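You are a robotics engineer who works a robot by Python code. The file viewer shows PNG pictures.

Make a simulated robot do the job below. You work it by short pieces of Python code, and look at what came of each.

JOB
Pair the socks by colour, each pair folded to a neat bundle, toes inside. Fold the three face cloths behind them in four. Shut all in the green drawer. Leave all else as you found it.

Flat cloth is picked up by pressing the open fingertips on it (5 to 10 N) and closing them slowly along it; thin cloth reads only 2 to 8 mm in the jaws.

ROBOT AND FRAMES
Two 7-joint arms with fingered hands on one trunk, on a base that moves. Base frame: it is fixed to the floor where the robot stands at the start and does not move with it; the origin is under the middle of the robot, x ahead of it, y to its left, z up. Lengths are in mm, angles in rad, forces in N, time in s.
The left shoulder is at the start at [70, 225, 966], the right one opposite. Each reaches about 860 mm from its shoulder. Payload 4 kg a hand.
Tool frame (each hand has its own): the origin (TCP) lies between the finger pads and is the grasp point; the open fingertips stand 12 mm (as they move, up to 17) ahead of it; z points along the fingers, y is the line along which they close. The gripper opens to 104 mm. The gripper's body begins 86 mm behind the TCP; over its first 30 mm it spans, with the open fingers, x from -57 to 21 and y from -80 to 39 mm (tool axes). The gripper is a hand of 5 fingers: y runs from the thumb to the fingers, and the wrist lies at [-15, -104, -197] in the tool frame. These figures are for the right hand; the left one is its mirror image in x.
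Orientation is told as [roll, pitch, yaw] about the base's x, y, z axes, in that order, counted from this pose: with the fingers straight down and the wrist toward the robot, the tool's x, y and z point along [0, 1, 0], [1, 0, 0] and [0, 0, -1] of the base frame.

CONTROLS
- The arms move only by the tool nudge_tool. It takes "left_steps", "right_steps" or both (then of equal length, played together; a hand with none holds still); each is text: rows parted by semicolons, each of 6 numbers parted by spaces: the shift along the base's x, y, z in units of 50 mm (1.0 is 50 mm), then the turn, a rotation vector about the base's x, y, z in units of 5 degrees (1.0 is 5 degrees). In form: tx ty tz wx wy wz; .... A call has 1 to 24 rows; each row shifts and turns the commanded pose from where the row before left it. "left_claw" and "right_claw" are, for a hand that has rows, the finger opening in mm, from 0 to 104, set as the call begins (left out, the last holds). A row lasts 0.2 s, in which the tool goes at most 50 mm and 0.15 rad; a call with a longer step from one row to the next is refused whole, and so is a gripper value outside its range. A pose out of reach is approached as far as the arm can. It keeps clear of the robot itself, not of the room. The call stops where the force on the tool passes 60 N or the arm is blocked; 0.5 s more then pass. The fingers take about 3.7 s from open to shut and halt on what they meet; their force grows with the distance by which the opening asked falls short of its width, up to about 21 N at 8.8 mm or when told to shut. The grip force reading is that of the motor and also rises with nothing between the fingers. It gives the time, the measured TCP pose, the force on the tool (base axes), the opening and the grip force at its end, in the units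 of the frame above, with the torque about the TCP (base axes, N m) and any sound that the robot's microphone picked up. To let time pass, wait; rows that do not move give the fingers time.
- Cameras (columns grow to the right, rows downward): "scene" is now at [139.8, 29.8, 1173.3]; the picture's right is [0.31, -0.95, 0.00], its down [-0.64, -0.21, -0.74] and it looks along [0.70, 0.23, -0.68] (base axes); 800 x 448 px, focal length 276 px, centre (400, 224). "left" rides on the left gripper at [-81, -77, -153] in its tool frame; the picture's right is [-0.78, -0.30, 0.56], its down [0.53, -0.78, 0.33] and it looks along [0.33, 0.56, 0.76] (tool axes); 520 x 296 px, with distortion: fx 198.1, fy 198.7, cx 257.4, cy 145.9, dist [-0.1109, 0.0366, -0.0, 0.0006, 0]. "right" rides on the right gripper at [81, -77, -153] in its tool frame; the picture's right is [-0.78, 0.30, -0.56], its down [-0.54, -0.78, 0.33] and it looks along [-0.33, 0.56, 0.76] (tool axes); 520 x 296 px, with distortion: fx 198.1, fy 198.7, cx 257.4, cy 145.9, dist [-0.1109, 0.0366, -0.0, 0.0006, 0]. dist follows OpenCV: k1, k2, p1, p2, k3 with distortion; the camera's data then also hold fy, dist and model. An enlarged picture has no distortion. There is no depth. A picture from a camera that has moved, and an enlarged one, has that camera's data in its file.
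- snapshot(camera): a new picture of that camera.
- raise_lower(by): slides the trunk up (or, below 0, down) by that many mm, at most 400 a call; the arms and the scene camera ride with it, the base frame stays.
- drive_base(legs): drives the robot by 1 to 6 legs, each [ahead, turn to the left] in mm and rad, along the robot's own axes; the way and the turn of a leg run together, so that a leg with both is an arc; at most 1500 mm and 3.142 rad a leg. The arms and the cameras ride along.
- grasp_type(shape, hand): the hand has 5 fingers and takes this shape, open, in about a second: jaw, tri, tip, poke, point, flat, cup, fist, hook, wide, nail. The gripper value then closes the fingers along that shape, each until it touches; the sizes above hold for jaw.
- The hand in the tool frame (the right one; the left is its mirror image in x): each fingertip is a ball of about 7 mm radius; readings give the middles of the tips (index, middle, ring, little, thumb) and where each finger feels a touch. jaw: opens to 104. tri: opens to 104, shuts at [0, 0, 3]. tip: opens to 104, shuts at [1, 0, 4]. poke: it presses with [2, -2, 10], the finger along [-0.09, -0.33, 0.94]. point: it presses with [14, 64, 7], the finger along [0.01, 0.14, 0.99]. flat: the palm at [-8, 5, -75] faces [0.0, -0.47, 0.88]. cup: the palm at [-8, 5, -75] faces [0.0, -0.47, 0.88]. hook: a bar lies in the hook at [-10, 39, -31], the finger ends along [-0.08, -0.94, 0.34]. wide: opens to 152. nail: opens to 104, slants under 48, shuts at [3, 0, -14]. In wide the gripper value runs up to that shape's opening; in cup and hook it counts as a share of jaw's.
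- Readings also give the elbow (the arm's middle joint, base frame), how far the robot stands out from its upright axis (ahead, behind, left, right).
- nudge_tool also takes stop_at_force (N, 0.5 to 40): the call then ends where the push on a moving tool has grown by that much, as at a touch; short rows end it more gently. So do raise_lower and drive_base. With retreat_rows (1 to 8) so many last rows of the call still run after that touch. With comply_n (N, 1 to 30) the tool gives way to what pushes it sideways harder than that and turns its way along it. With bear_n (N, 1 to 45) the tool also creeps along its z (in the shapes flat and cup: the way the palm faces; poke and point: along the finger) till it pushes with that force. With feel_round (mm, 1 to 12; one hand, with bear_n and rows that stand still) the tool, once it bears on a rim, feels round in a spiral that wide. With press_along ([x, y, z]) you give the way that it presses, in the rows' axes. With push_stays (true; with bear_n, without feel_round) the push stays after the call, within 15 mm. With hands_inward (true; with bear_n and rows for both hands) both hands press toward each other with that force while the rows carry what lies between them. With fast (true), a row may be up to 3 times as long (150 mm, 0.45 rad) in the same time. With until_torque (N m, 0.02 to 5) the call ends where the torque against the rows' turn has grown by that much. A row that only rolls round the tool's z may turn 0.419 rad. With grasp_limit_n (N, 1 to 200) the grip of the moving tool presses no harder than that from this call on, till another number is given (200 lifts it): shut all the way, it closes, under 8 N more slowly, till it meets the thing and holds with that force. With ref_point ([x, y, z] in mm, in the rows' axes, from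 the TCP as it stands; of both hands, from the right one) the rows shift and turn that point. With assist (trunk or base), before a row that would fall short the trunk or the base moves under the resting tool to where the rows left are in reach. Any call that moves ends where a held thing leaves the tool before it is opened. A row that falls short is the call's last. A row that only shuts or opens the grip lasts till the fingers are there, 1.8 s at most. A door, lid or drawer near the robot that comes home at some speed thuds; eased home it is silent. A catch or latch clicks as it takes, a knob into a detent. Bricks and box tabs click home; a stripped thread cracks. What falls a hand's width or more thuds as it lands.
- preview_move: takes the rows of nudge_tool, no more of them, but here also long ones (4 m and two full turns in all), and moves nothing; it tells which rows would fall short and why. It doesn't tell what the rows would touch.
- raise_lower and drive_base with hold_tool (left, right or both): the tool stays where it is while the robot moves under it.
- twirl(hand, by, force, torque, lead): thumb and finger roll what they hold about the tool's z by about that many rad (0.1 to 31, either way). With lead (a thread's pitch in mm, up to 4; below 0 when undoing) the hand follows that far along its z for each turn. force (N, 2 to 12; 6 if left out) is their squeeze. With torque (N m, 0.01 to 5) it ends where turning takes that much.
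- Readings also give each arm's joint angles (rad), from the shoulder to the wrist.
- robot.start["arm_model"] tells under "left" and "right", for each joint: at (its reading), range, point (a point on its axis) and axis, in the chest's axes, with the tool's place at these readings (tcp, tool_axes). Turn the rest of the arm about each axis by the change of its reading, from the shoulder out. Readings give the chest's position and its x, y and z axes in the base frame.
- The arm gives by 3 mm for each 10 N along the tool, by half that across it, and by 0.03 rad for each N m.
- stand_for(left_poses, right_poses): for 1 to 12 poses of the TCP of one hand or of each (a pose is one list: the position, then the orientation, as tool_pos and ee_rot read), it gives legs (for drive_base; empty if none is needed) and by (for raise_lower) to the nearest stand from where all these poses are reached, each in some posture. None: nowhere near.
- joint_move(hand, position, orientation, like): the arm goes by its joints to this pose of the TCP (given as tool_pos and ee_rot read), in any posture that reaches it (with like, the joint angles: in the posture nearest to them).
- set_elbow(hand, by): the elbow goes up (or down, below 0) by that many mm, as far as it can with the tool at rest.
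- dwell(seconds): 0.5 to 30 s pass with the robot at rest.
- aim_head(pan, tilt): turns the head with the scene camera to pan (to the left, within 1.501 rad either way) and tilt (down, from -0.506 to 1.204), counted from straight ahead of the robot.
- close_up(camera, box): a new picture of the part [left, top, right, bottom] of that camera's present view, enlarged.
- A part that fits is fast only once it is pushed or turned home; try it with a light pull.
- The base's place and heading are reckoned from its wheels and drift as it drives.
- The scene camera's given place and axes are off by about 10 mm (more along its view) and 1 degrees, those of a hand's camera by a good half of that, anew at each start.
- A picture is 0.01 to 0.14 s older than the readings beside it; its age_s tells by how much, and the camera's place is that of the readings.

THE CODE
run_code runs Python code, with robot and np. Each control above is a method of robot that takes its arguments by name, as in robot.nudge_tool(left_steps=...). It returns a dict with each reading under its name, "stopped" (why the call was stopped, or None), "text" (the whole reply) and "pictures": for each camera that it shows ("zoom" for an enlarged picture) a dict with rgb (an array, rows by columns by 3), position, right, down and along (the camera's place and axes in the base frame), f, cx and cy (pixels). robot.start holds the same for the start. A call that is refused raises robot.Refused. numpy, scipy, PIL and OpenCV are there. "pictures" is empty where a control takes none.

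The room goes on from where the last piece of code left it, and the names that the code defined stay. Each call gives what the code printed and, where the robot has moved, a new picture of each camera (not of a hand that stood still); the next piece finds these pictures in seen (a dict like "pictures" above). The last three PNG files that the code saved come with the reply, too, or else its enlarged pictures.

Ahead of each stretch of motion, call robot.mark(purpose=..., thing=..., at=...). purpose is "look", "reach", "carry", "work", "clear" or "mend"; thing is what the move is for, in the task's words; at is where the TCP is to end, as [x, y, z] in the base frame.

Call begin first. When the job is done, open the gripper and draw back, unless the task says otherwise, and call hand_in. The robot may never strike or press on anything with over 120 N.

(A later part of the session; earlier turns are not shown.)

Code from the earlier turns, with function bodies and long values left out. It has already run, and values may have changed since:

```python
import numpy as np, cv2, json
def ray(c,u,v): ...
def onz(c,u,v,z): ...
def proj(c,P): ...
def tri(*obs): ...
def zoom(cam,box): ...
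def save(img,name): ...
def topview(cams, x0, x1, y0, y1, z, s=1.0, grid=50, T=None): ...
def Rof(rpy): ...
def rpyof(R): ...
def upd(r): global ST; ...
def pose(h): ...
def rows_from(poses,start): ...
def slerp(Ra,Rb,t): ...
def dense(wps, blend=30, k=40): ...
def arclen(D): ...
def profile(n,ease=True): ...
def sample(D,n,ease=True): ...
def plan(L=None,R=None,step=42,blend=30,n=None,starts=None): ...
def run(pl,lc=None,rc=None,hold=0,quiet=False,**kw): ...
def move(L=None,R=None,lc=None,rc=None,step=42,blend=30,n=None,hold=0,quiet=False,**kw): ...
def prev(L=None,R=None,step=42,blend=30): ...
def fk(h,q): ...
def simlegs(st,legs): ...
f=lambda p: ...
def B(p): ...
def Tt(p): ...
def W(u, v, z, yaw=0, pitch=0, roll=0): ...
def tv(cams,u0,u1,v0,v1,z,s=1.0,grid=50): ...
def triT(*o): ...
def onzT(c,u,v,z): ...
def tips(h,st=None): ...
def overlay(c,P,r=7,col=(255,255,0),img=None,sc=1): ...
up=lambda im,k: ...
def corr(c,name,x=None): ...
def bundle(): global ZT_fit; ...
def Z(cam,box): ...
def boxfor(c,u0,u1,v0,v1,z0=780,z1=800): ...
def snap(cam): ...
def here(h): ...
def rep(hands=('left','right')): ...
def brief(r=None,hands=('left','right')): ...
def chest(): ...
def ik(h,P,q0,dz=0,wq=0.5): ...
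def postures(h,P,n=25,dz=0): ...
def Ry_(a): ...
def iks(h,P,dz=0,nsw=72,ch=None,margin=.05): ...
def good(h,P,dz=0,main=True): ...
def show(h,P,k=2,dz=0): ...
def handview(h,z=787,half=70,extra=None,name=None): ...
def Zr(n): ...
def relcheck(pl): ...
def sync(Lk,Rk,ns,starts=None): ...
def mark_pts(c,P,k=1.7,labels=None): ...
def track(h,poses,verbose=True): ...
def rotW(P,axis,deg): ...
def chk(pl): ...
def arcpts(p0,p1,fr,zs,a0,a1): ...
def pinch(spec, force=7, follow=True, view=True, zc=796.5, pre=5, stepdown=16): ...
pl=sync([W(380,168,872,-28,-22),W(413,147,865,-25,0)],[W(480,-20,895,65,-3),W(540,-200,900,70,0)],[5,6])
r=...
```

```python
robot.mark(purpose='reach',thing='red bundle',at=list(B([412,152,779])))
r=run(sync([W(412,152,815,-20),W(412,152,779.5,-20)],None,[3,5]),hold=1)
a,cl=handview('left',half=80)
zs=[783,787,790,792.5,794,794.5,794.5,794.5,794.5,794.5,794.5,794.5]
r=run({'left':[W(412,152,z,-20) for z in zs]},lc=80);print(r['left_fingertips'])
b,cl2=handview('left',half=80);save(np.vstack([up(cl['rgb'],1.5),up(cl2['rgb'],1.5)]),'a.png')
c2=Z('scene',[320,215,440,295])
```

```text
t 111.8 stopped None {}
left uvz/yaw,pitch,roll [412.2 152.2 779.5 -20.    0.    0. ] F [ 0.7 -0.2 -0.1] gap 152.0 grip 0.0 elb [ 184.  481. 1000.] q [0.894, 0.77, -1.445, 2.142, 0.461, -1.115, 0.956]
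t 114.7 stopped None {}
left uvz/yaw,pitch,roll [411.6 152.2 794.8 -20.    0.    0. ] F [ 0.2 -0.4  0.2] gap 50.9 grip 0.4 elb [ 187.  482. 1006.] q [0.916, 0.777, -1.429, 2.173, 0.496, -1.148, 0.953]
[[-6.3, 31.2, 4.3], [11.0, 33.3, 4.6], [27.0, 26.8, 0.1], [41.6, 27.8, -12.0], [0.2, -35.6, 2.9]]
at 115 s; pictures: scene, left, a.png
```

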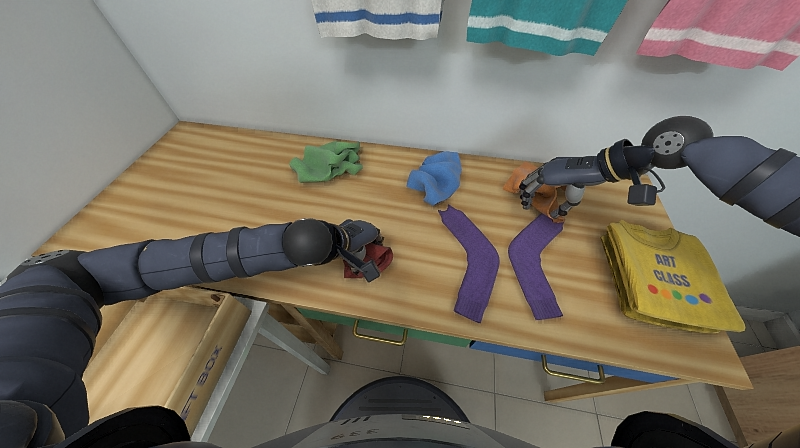

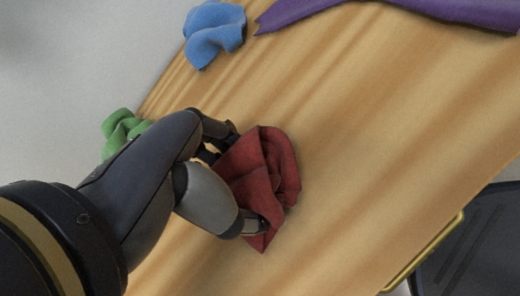

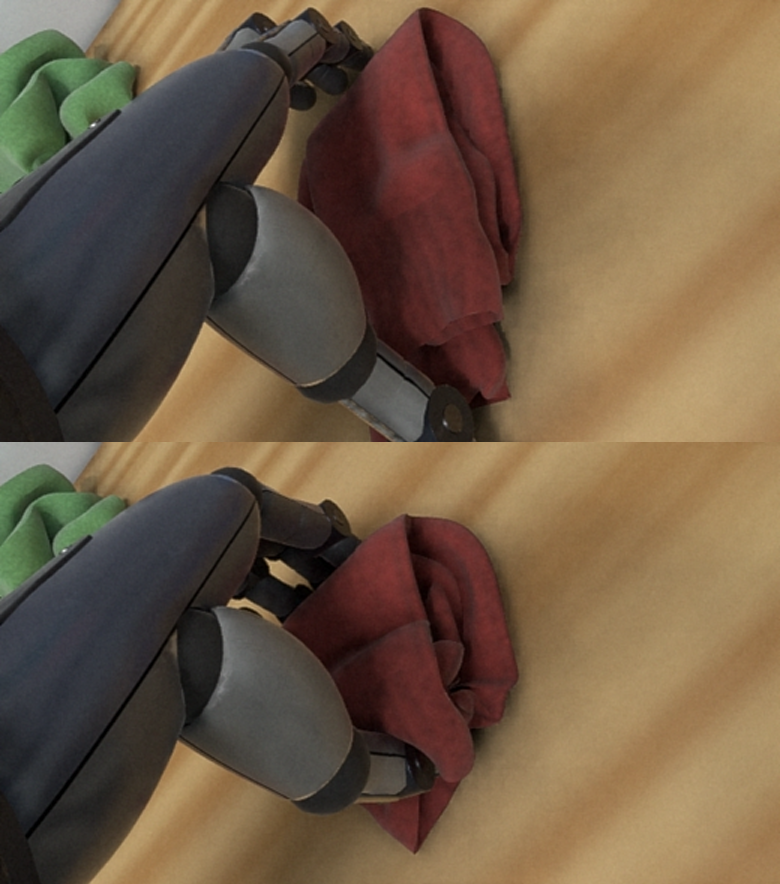

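```python
robot.mark(purpose='carry',thing='red bundle',at=list(B([370,420,796])))
r=run(sync([W(411,156,812,-20),W(408,175,828,-20)],None,[3,2]),hold=1);print(r['left_fingertips'])
cl=Z('left',[190,100,370,280]);c2=Z('scene',[300,205,440,295]);cr=Z('right',[90,0,260,96])
```

```text
t 116.5 stopped None {}
left uvz/yaw,pitch,roll [407.8 174.9 827.9 -20.    0.    0. ] F [-2.2 -0.9 -0.3] gap 41.4 grip 0.8 elb [ 175.  503. 1032.] q [0.984, 0.866, -1.401, 2.244, 0.602, -1.154, 0.923]
[[-6.5, 24.5, 4.4], [10.6, 26.8, 4.0], [27.1, 21.0, 0.3], [42.5, 22.7, -12.6], [0.3, -32.6, 3.1]]
at 117 s; pictures: scene, left, 226_zoom.png, 227_zoom.png, 228_zoom.png
```

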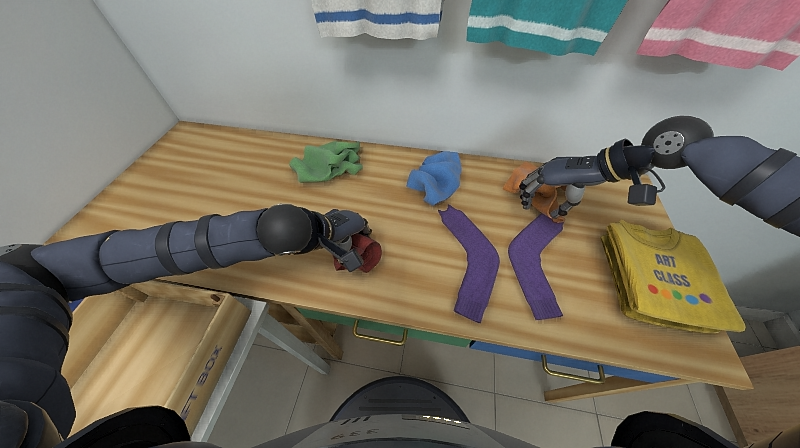

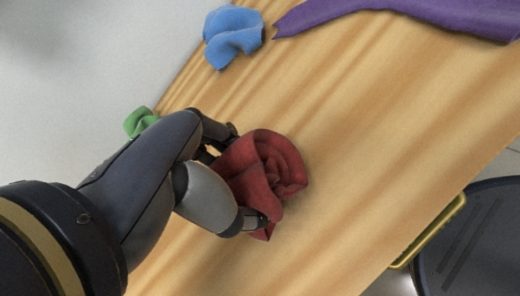

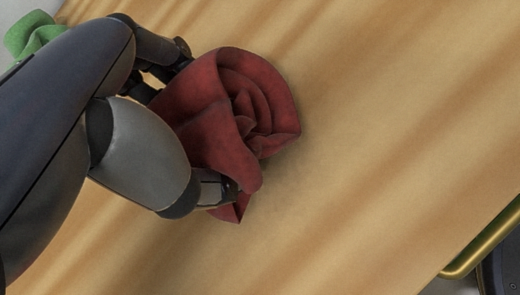

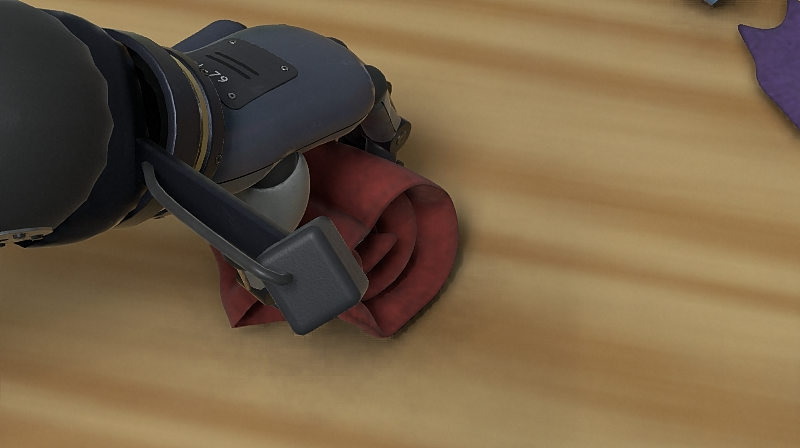

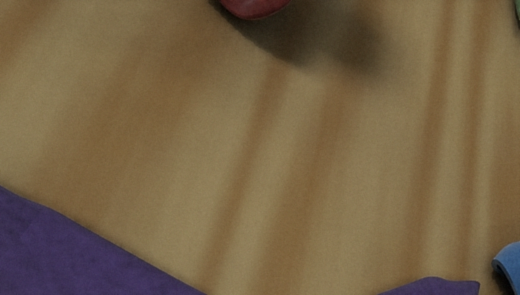

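```python
pl=sync([W(397,330,830,-20),W(392,395,812,-20),W(390,420,795,-20)],None,[5,3,3])
track('left',pl['left'][1::4])
if chk(pl):
    r=run(pl,hold=1)
    robot.mark(purpose='clear',thing='red bundle',at=list(B([390,420,860])))
    r=run({'left':[W(390,420,z,-20) for z in(795,795,795,795,795,796,798,802,812,828,848,866,875)]},lc=135,hold=1);print(r['left_fingertips'])
    cl=Z('left',[200,100,400,280]);c2=Z('scene',[210,190,350,290])
```

```text
[405. 217. 829.] [ 1.    1.   -1.4   2.25  0.67 -1.04  0.85] dq 0.14 mg 0.97 elb [ 234.  493. -102.]
[395. 355. 827.] [ 0.91  1.36 -1.3   2.12  1.02 -0.71  0.39] dq 0.46 mg 1.0 elb [144. 543. -50.]
[390. 416. 798.] [ 0.82  1.42 -1.28  1.96  1.22 -0.56  0.1 ] dq 0.29 mg 1.0 elb [125. 548. -43.]
left 11 max step 40.6 0.0
reach ok
t 119.4 stopped None {}
left uvz/yaw,pitch,roll [390.6 420.  795.6 -20.    0.    0.1] F [ 0.2 -0.9  4.1] gap 27.2 grip 0.9 elb [  27.  562. 1116.] q [0.922, 1.419, -1.393, 1.95, 1.237, -0.536, 0.087]
t 122.5 stopped None {}
left uvz/yaw,pitch,roll [389.6 419.9 874.4 -19.9  -0.1  -0.3] F [-0.2  0.6  1.3] gap 133.6 grip 0.0 elb [   7.  563. 1139.] q [1.021, 1.504, -1.278, 2.049, 1.4, -0.712, 0.042]
[[-5.7, 73.1, -7.2], [10.9, 75.2, -6.1], [26.9, 74.9, -10.1], [44.3, 70.6, -30.3], [0.4, -75.0, -6.6]]
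at 123 s; pictures: scene, left, 233_zoom.png, 234_zoom.png
```

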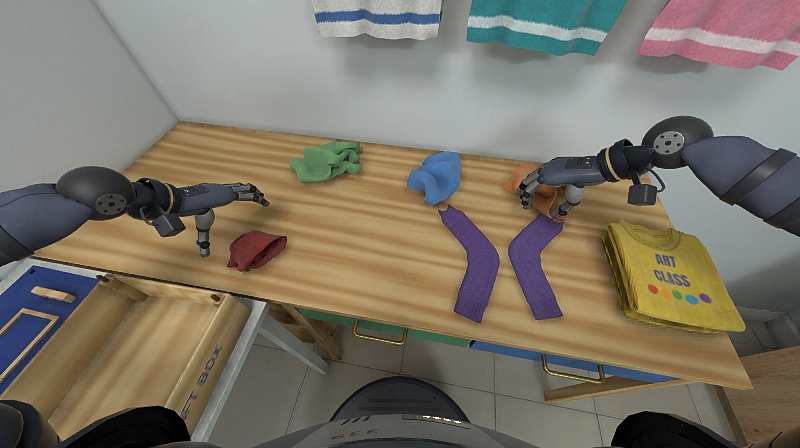

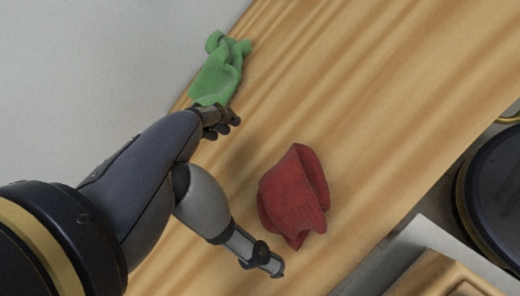

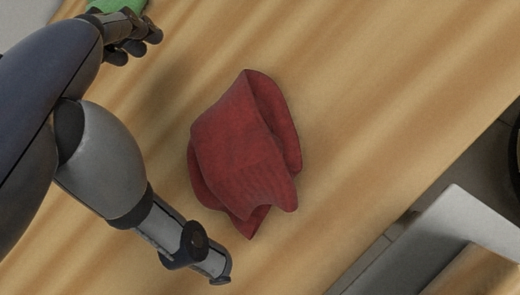

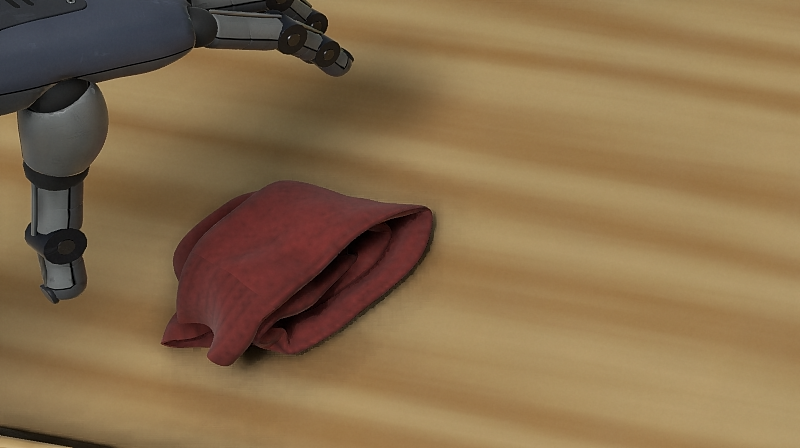

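```python
robot.mark(purpose='reach',thing='purple sock',at=list(B([394,-255,830])))
r=upd(robot.drive_base(legs=[[0,-0.19]]));brief(r);print(r['robot x, y, heading'],r['chest position'])
r=upd(robot.grasp_type(shape='jaw',hand='left'))
c=snap('scene');zz=Z('scene',boxfor(c,290,660,-340,40))
save(np.hstack([tv([c,zz],290,660,-340,40,785,s=1.7),tv([snap('right')],290,660,-340,40,785,s=1.7)]),'top.png')
```

```text
t 123.8 stopped None {}
left uvz/yaw,pitch,roll [463.4 337.8 873.7 -31.   -0.1  -0.3] F [-1.1 -0.  -0.1] gap 133.6 grip 0.1 elb [ 116.  551. 1139.] q [1.021, 1.503, -1.278, 2.047, 1.398, -0.712, 0.042]
right uvz/yaw,pitch,roll [ 492.2 -299.1  899.7   59.     0.    -0.1] F [-1.2 -2.2  1.2] gap 38.8 grip 0.1 elb [ 175. -537. 1124.] q [1.271, 1.271, -1.391, 1.822, 1.82, -0.935, -0.628]
[336.2, 194.5, 0.124] [336.1, 199.4, 1155.2]
at 125 s; pictures: scene, right, left, top.png
```

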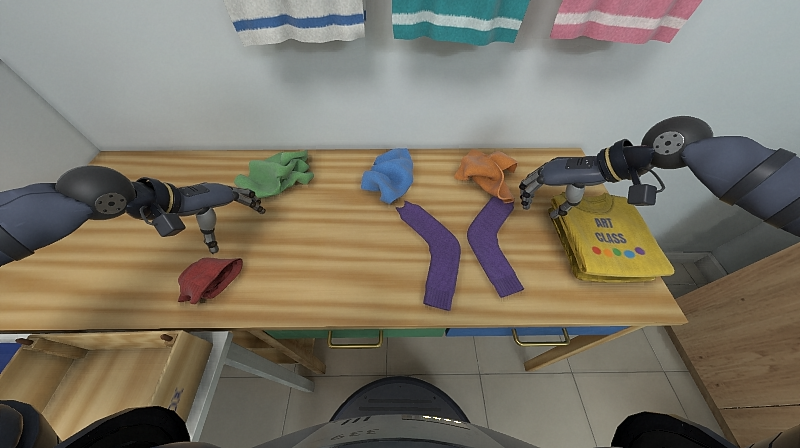

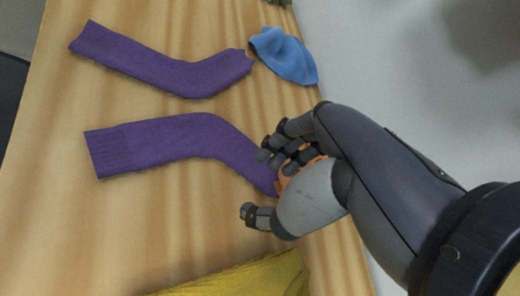

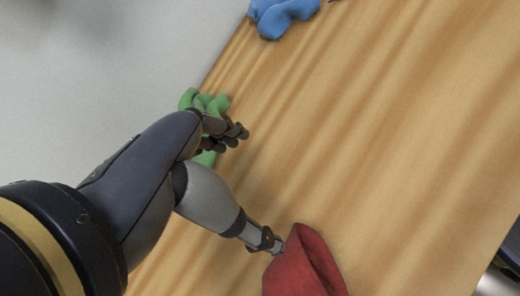

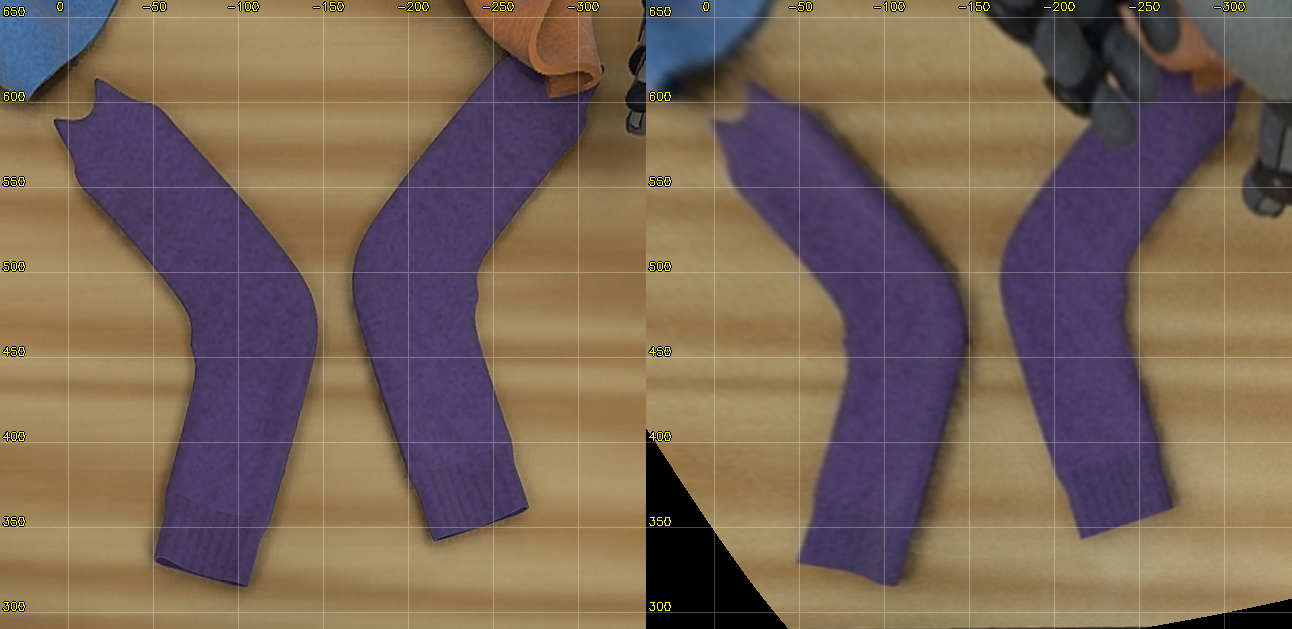

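```python
pl=sync([W(420,60,895,-60),W(394,-215,858,-85,2),W(392.8,-254.5,822,-88,3)],[W(520,-292,890,60),W(560,-280,850,62,-2),W(563.5,-278.4,822,62,-2.5)],[9,8,4])
track('left',pl['left'][2::4])
if chk(pl):
    r=run(pl,lc=32,rc=32,hold=1)
    a,_=handview('left',half=60);b,_=handview('right',half=60);save(np.vstack([a,b]),'a.png')
```

```text
[455. 287. 879.] [ 1.18  1.44 -1.42  2.13  1.33 -0.75  0.12] dq 0.16 mg 1.0 elb [130. 549. -22.]
[431. 134. 892.] [ 1.2   1.08 -1.39  2.25  1.16 -0.94  0.31] dq 0.36 mg 1.0 elb [233. 507. -59.]
[411. -14. 892.] [ 1.29  0.62 -1.49  2.13  1.1  -1.02  0.4 ] dq 0.46 mg 0.99 elb [340. 399. -76.]
[ 397. -168.  871.] [ 1.31  0.13 -1.57  1.74  1.17 -0.98  0.25] dq 0.49 mg 0.53 elb [389. 248. -84.]
[ 393. -242.  837.] [ 1.25 -0.11 -1.59  1.43  1.23 -0.95  0.05] dq 0.31 mg 0.29 elb [ 379.  169. -102.]
left 21 max step 41.5 0.075
right 21 max step 9.3 0.008
reach ok
t 129.7 stopped None {}
left uvz/yaw,pitch,roll [ 393.2 -254.9  821.4  -87.9    3.1    0.1] F [-2.2 -0.4  0.5] gap 33.4 grip 0.2 elb [ 372.  149. 1036.] q [1.192, -0.159, -1.562, 1.353, 1.194, -0.965, -0.009]
right uvz/yaw,pitch,roll [ 563.5 -278.4  821.6   61.9   -2.4    0. ] F [-0.1  0.1  0.8] gap 31.0 grip 0.0 elb [ 241. -496. 1078.] q [1.14, 1.005, -1.375, 1.463, 1.883, -0.864, -0.878]
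at 130 s; pictures: scene, right, left, a.png
```

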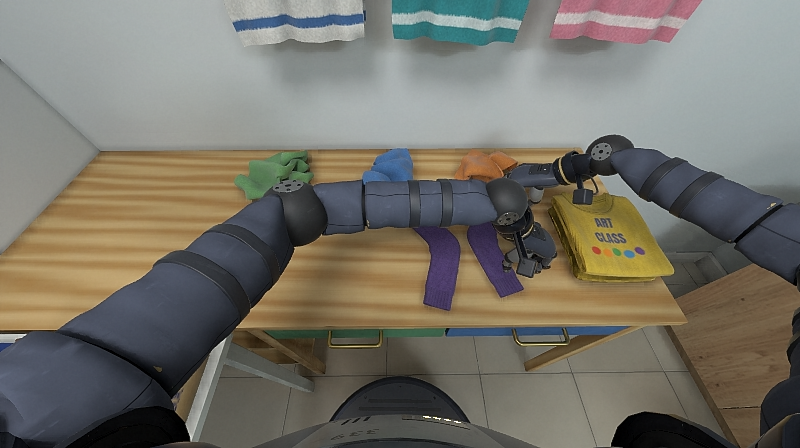

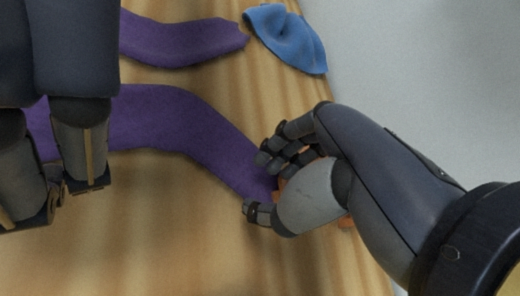

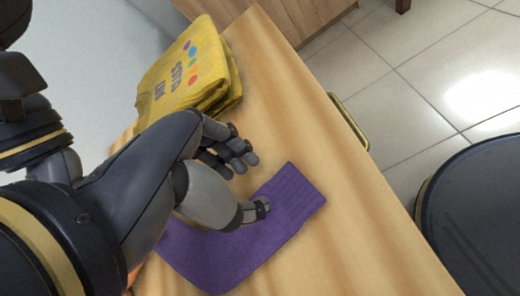

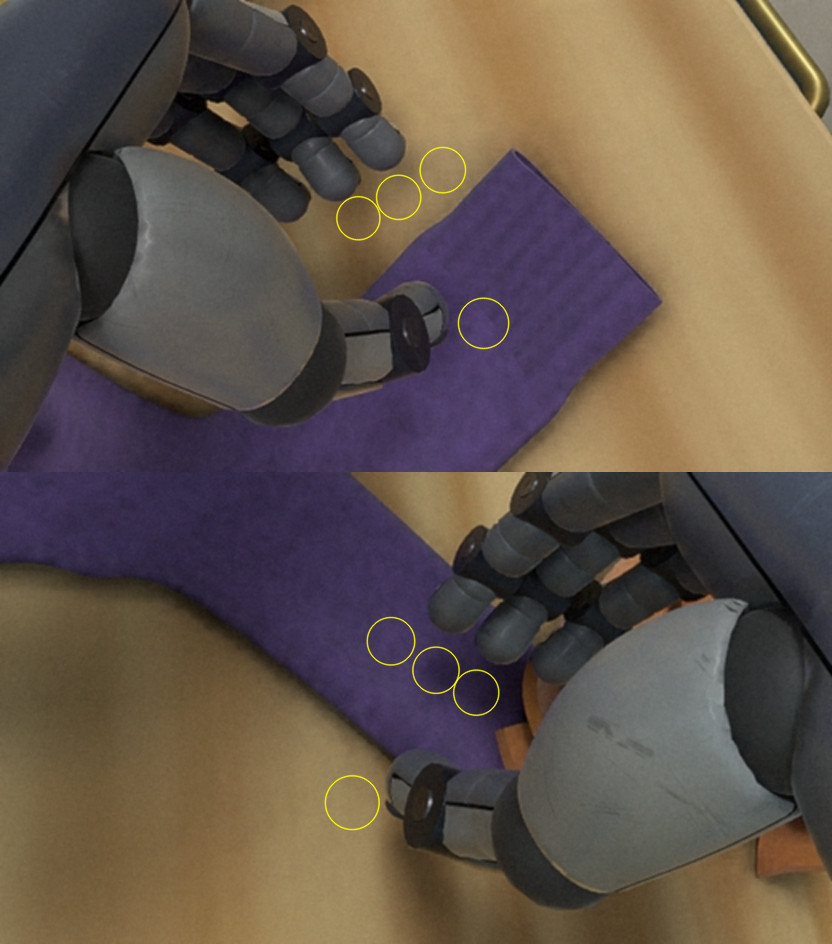

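```python
pinch({'left':dict(u=392.8,v=-254.5,yaw=-88,pitch=3,gap=32,on='thumb'),'right':dict(u=563.5,v=-278.4,yaw=62,pitch=-2.5,gap=32,on='fingers')})
```

```text
t 132.1 stopped None {'left_touch': [[-10.5, 22.7, 12.4], None, None, None, None], 'right_touch': [None, None, None, None, [3.3, -26.7, 13.0]]}
left uvz/yaw,pitch,roll [ 392.2 -254.6  793.3  -87.8    2.7    0.2] F [ 0.3 -0.2  5.5] gap 32.5 grip 0.0 elb [ 365.  148. 1020.] q [1.14, -0.161, -1.588, 1.314, 1.166, -0.916, -0.037]
right uvz/yaw,pitch,roll [ 563.9 -278.5  793.3   61.8   -2.4   -0.1] F [-0.6 -1.2  8.1] gap 30.0 grip 0.1 elb [ 244. -491. 1065.] q [1.084, 0.976, -1.368, 1.412, 1.885, -0.829, -0.929]
t 134.0 stopped None {'left_touch': [None, [7.7, 0.7, 12.7], None, None, None], 'right_touch': [None, None, None, None, [1.9, -12.0, 12.5]]}
left uvz/yaw,pitch,roll [ 391.2 -241.3  793.2  -87.9    2.8    0.2] F [-1.1 -1.6  7. ] gap 0.0 grip 21.3 elb [ 368.  161. 1019.] q [1.14, -0.117, -1.588, 1.37, 1.155, -0.922, -0.024]
right uvz/yaw,pitch,roll [ 569.  -266.5  793.3   61.8   -2.4   -0.1] F [-2.4 -2.3  7.1] gap 0.0 grip 20.9 elb [ 250. -485. 1063.] q [1.093, 0.946, -1.374, 1.405, 1.862, -0.826, -0.899]
left [[-6.1, 4.4, 4.6], [10.4, 2.6, 5.5], [26.6, -0.7, 0.4], [42.6, 2.3, -12.8], [0.7, -9.8, 4.0]] idx-thumb 15.8 mid-thumb 15.8
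right [[6.3, 3.1, 3.7], [-10.4, 2.6, 4.5], [-26.8, -1.4, 0.0], [-43.3, 1.6, -11.4], [-1.1, -6.9, 4.5]] idx-thumb 12.5 mid-thumb 13.3
at 134 s; pictures: scene, right, left, a.png
```

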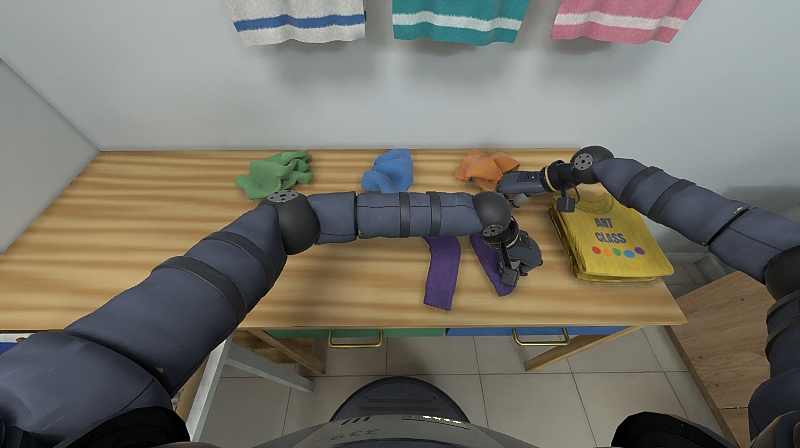

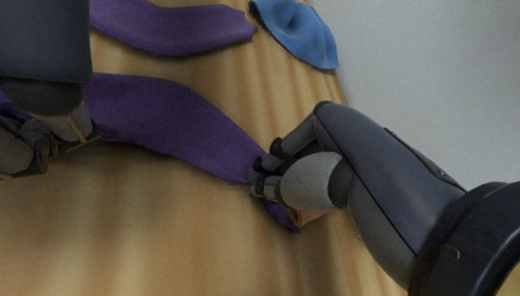

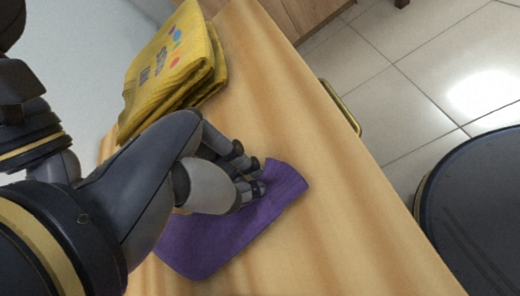

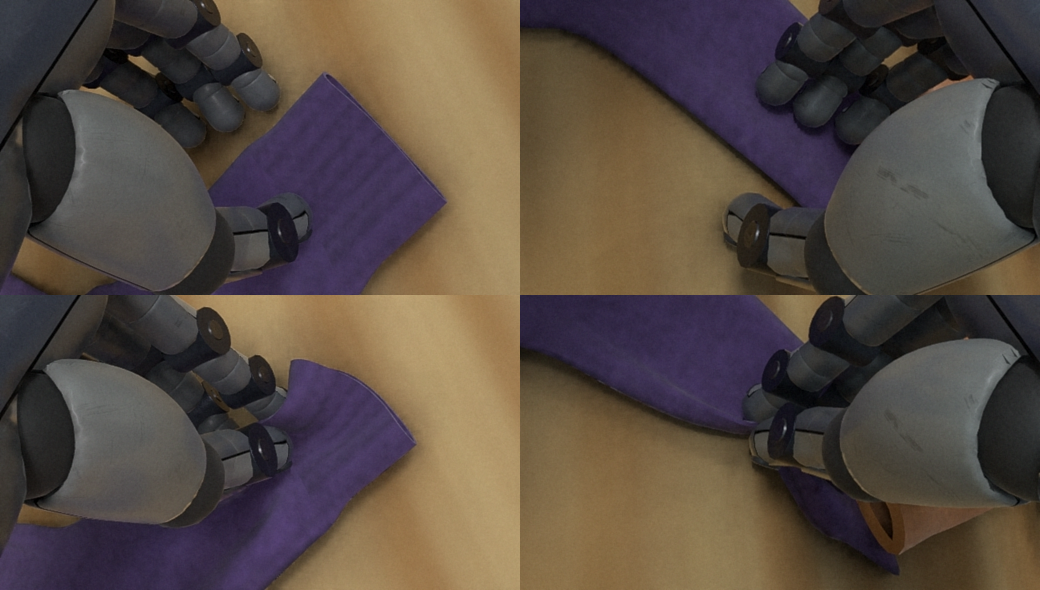

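```python
robot.mark(purpose='carry',thing='purple sock',at=list(B([380,-178,890])))
pl=sync([W(372,-238,808,-90,0),W(366,-222,850,-88,-12)],[W(550,-259,808,66,0),W(542,-225,850,80,14)],[3,5])
if chk(pl):
    r=run(pl,hold=1);print(r['left_fingertips'],r['right_fingertips'])
    cl=Z('left',[150,80,400,296]);cr=Z('right',[100,80,380,280]);save(up(np.vstack([cl['rgb'],cr['rgb']]),1.5),'a.png')
```

```text
left 8 max step 11.9 0.057
right 8 max step 14.5 0.093
reach ok
t 136.5 stopped None {}
left uvz/yaw,pitch,roll [ 366.8 -219.9  845.3  -88.3  -11.8   -0.4] F [-0.2 -2.2 -1.2] gap 0.0 grip 20.5 elb [ 366.  233. 1003.] q [1.087, 0.099, -1.504, 1.71, 1.051, -0.796, 0.066]
right uvz/yaw,pitch,roll [ 543.1 -224.9  846.    80.    14.     0.2] F [-0.2 -1.5 -1.5] gap 0.0 grip 21.3 elb [ 296. -458. 1095.] q [1.306, 0.822, -1.457, 1.51, 1.681, -1.187, -0.789]
[[-6.4, 6.6, 5.5], [12.9, 1.2, 3.0], [26.6, -0.7, 0.4], [42.6, 2.3, -12.8], [-0.1, -6.7, 2.5]] [[6.9, 2.8, 4.1], [-11.2, 1.1, 3.7], [-26.8, -1.4, 0.0], [-42.5, 0.6, -11.7], [-0.7, -4.0, 3.5]]
at 137 s; pictures: scene, right, left, a.png
```

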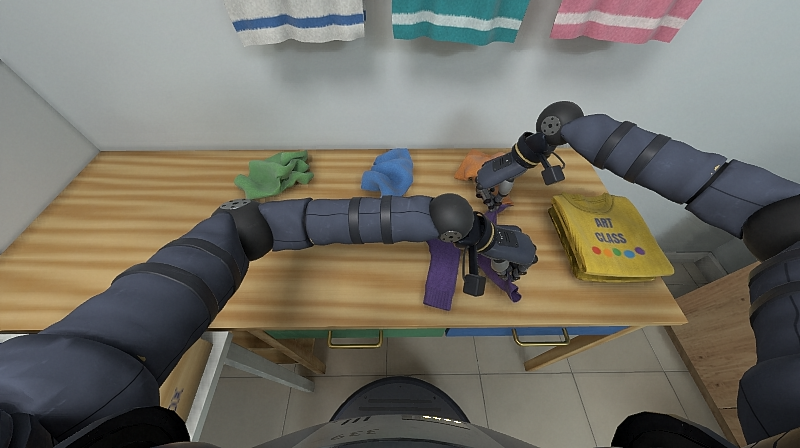

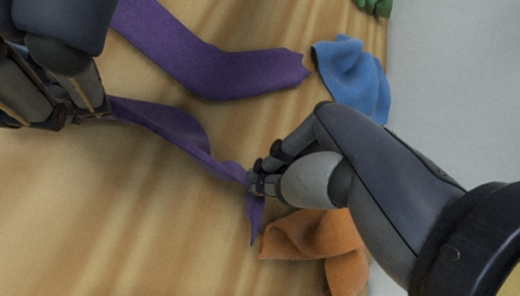

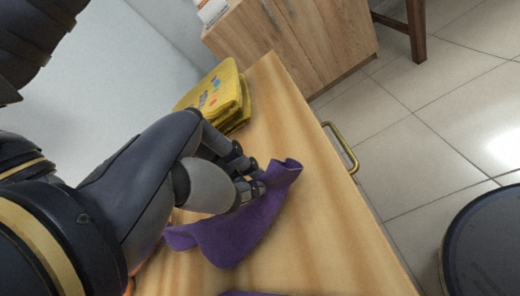

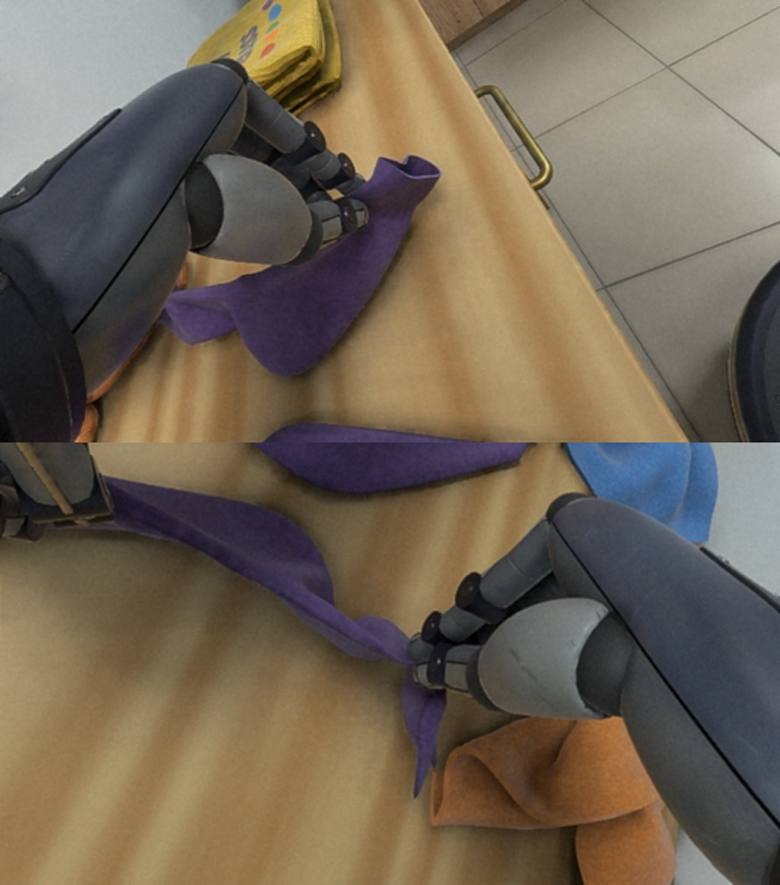

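```python
pl=sync([W(372,-200,880,-84,-28),W(382,-176,888,-80,-42)],[W(550,-185,880,92,30),W(560,-140,888,106,48)],[4,6])
track('right',pl['right'][1::4]);track('left',pl['left'][1::4])
if chk(pl):
    r=run(pl,hold=2);print(r['left_fingertips'],r['right_fingertips'])
    cl=Z('left',[100,80,380,296]);cr=Z('right',[60,60,380,280]);save(up(np.vstack([cl['rgb'],cr['rgb']]),1.5),'a.png');c2=Z('scene',[400,170,560,310])
```

```text
[ 546. -209.  862.] [ 1.35  0.74 -1.46  1.5   1.61 -1.31 -0.76] dq 0.12 mg 0.7 elb [ 322. -432.  -54.]
[ 554. -166.  884.] [ 1.47  0.48 -1.57  1.43  1.48 -1.52 -0.76] dq 0.26 mg 0.49 elb [ 370. -360.  -31.]
[ 560. -140.  888.] [ 1.53  0.33 -1.69  1.4   1.42 -1.57 -0.79] dq 0.15 mg 0.44 elb [ 388. -314.  -14.]
[ 369. -212.  861.] [ 1.07  0.18 -1.49  1.79  0.99 -0.7   0.11] dq 0.1 mg 0.58 elb [ 358.  264. -158.]
[ 376. -190.  884.] [ 0.87  0.34 -1.38  1.93  0.84 -0.48  0.1 ] dq 0.22 mg 0.75 elb [ 316.  318. -201.]
[ 382. -176.  888.] [ 0.82  0.42 -1.39  1.94  0.75 -0.29  0.14] dq 0.19 mg 0.82 elb [ 299.  342. -208.]
left 10 max step 13.6 0.097
right 10 max step 17.7 0.116
reach ok
t 142.2 stopped None {}
left uvz/yaw,pitch,roll [ 382.  -176.4  888.4  -80.1  -42.1    0.1] F [ 0.2 -0.4 -0.8] gap 0.0 grip 21.2 elb [298. 337. 942.] q [0.796, 0.417, -1.358, 1.944, 0.792, -0.305, 0.073]
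right uvz/yaw,pitch,roll [ 560.1 -140.   887.8  106.4   47.7    0.3] F [-3.  -1.6  0.4] gap 0.0 grip 21.5 elb [ 383. -319. 1140.] q [1.527, 0.332, -1.684, 1.391, 1.421, -1.571, -0.794]
[[-6.4, 6.6, 5.5], [12.9, 1.2, 3.0], [26.6, -0.7, 0.4], [42.6, 2.3, -12.8], [-0.1, -6.7, 2.5]] [[6.9, 2.8, 4.1], [-6.4, 3.9, 6.0], [-26.8, -1.4, 0.0], [-42.5, 0.6, -11.7], [1.0, -3.6, 3.9]]
at 143 s; pictures: scene, right, left, a.png
```

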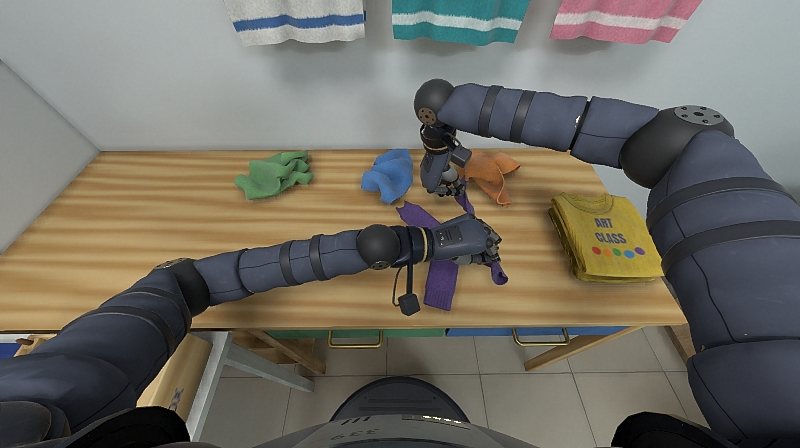

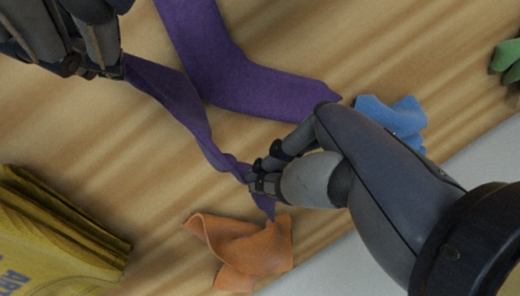

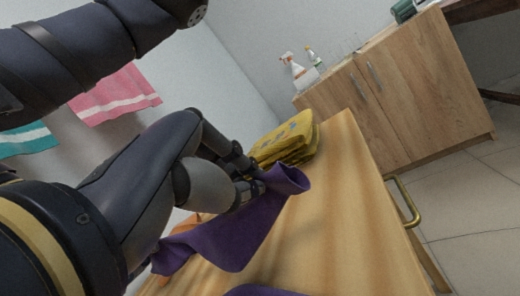

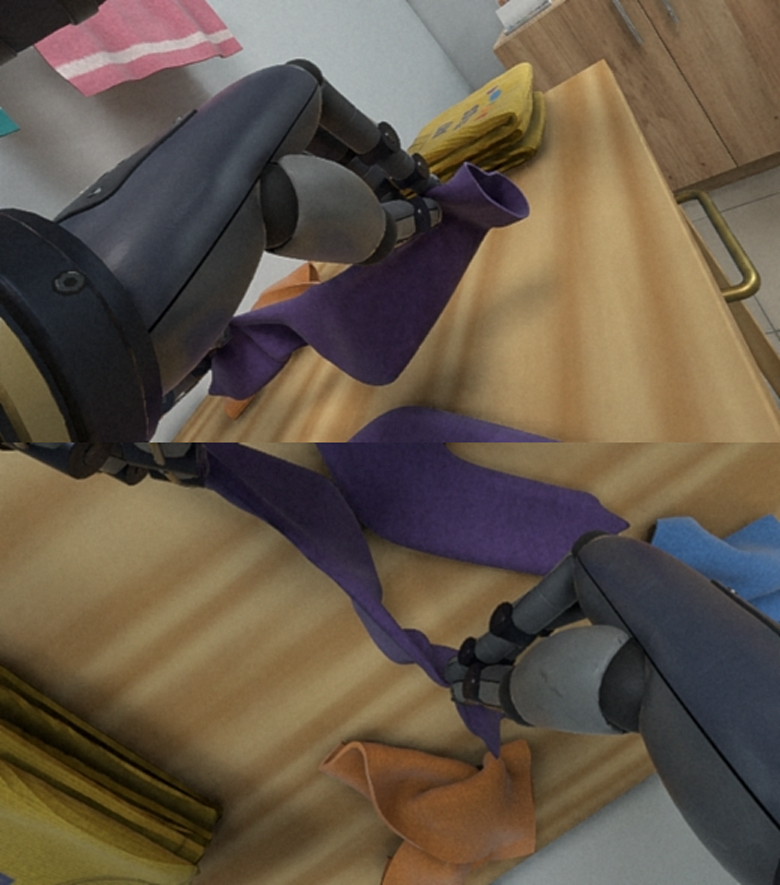

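```python
o,d=ray(cl,385/1.5,385/1.5)
Pp=[o+d*t for t in(220,235,250,265,280)]
print([Tt(p).round() for p in Pp],(proj(cr,Pp)*1.5+[0,443]).round())
r=upd(robot.set_elbow(hand='left',by=80));brief(r,['left'])
c2=Z('scene',[410,170,540,300]);c3=Z('scene',[0,300,260,448]);cr=Z('right',[190,120,330,240])
```

```text
[array([ 432., -126.,  834.]), array([ 443., -133.,  826.]), array([ 454., -139.,  818.]), array([ 465., -146.,  810.]), array([ 476., -152.,  802.])] [[328. 444.]
 [337. 472.]
 [344. 496.]
 [351. 518.]
 [356. 537.]]
t 144.4 stopped None {}
left uvz/yaw,pitch,roll [ 381.9 -176.3  888.   -80.1  -42.1    0.2] F [ 0.6 -1.4 -1.2] gap 0.0 grip 20.7 elb [ 351.  338. 1017.] q [1.119, 0.426, -1.712, 1.946, -0.243, -0.206, 1.335]
at 144 s; pictures: scene, 273_zoom.png, 274_zoom.png, 275_zoom.png
```

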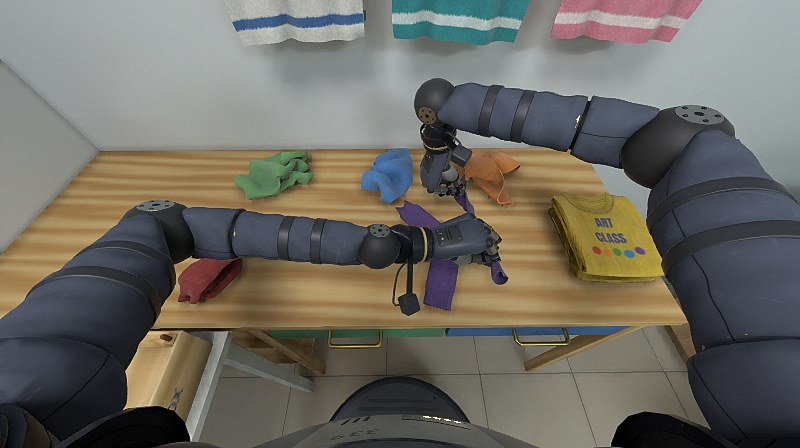

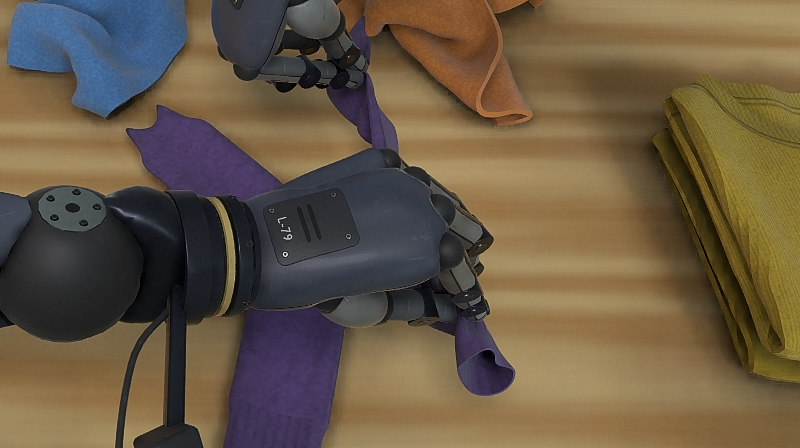

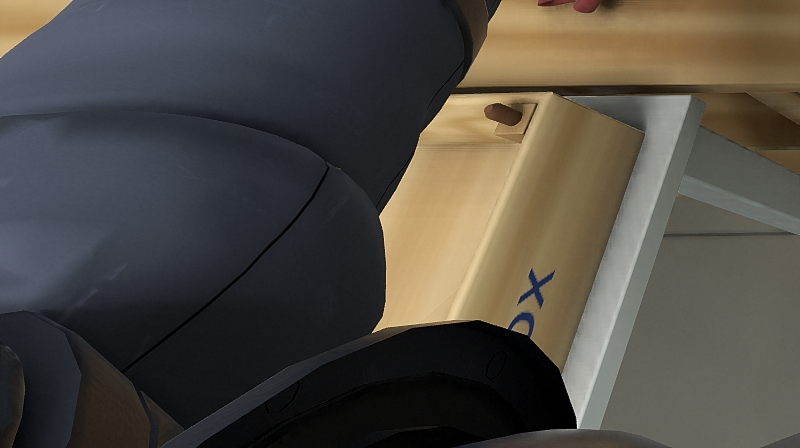

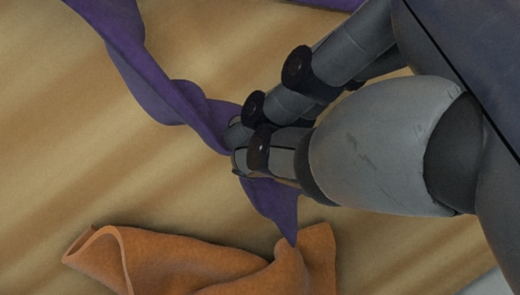

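```python
robot.mark(purpose='carry',thing='purple sock onto its mate',at=list(B([364,-77,802])))
fr=[0,.06,.33,.66,.92,1];zs=[880,868,856,838,814,802]
Lk=arcpts((387,-186),(364,-77),fr,zs,(-80,-42,0),(-84,-32,0));Rk=arcpts((554,-151),(534,-40),fr,zs,(106,48,0),(116,45,0))
pl=sync(Lk,Rk,[2,2,3,3,3,3])
track('right',pl['right'][3::4]);track('left',pl['left'][3::4])
if chk(pl):
    r=run(pl,hold=1)
    cl=Z('left',[120,100,380,296]);cr=Z('right',[60,60,380,280]);save(up(np.vstack([cl['rgb'],cr['rgb']]),1.5),'a.png');c2=Z('scene',[370,185,520,320])
```

```text
[ 553. -144.  868.] [ 1.5   0.35 -1.71  1.43  1.4  -1.54 -0.78] dq 0.04 mg 0.47 elb [ 386. -321.  -24.]
[ 545. -102.  851.] [ 1.45  0.27 -1.68  1.4   1.36 -1.53 -0.78] dq 0.08 mg 0.47 elb [ 391. -293.  -42.]
[537. -56. 821.] [ 1.42  0.16 -1.73  1.33  1.36 -1.46 -0.79] dq 0.11 mg 0.55 elb [ 395. -257.  -53.]
[534. -40. 802.] [ 1.37  0.11 -1.73  1.29  1.32 -1.44 -0.81] dq 0.05 mg 0.51 elb [ 393. -243.  -68.]
[ 386. -179.  868.] [ 1.09  0.41 -1.73  1.89 -0.33 -0.17  1.4 ] dq 0.09 mg 0.81 elb [ 345.  337. -145.]
[ 377. -138.  851.] [ 1.18  0.5  -1.84  1.95 -0.51 -0.15  1.62] dq 0.22 mg 0.72 elb [ 345.  366. -119.]
[367. -93. 821.] [ 1.17  0.6  -1.88  1.98 -0.4  -0.08  1.45] dq 0.17 mg 0.68 elb [ 327.  397. -116.]
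[364. -77. 802.] [ 1.14  0.63 -1.9   1.96 -0.49 -0.04  1.51] dq 0.09 mg 0.67 elb [ 320.  405. -120.]
left 16 max step 14.2 0.022
right 16 max step 14.4 0.021
reach ok
t 147.9 stopped None {}
left uvz/yaw,pitch,roll [363.4 -76.7 802.6 -83.8 -32.1   0.2] F [ 0.8 -1.  -1.5] gap 0.0 grip 20.7 elb [ 322.  402. 1031.] q [1.124, 0.642, -1.876, 1.97, -0.248, -0.045, 1.243]
right uvz/yaw,pitch,roll [534.1 -39.5 802.3 116.1  45.3   0.2] F [-2.5 -2.   0.3] gap 0.0 grip 21.3 elb [ 391. -245. 1093.] q [1.391, 0.105, -1.758, 1.285, 1.347, -1.426, -0.805]
at 148 s; pictures: scene, right, left, a.png
```

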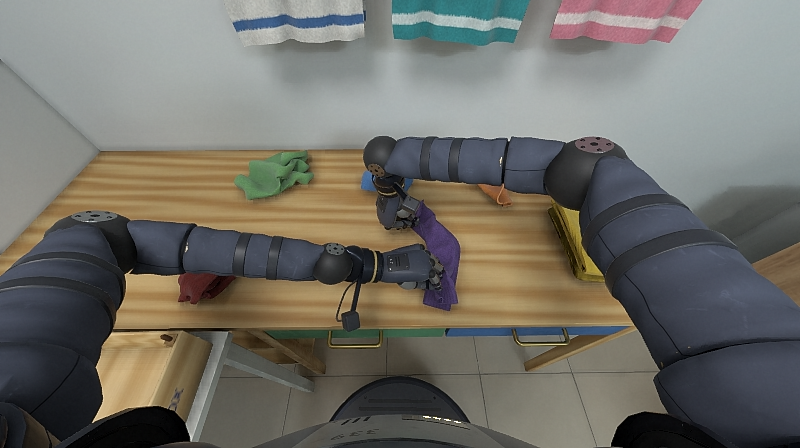

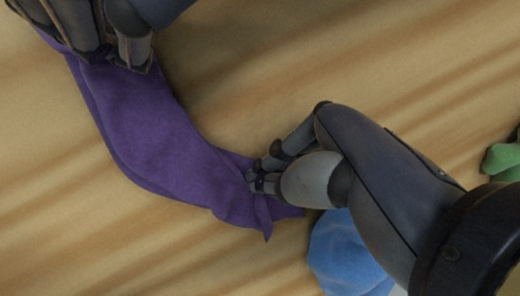

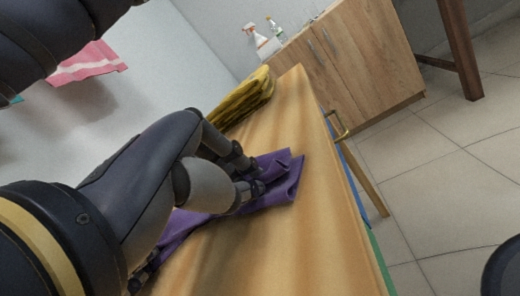

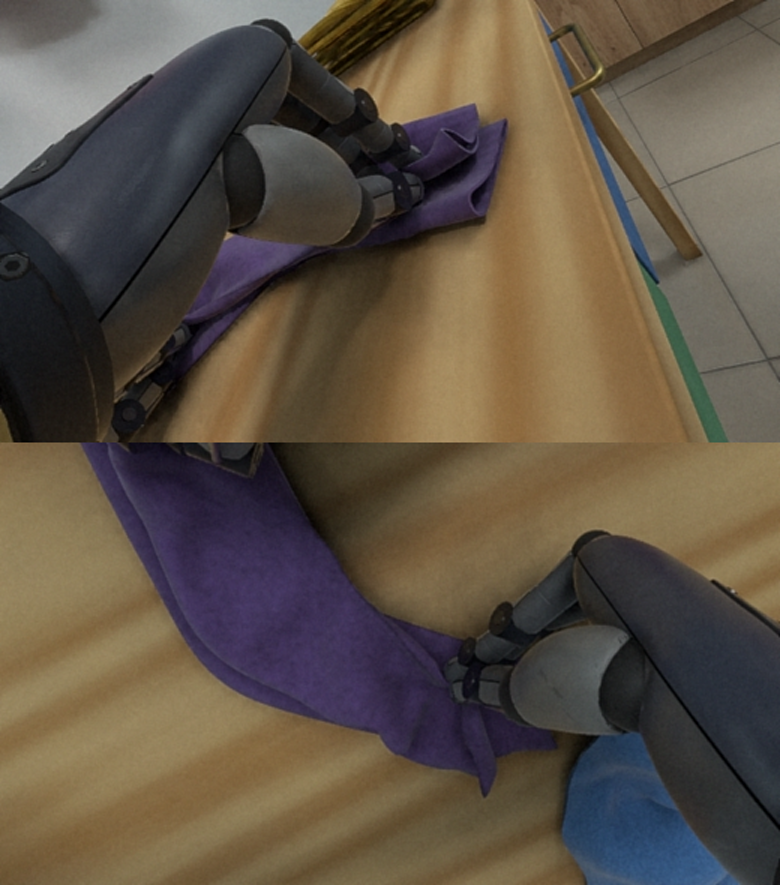

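```python
c2=Z('scene',[385,190,485,260]);c3=Z('scene',[400,260,480,320]);cr=Z('right',[205,150,325,250])
```

```text
at 148 s; pictures: 283_zoom.png, 284_zoom.png, 285_zoom.png
```

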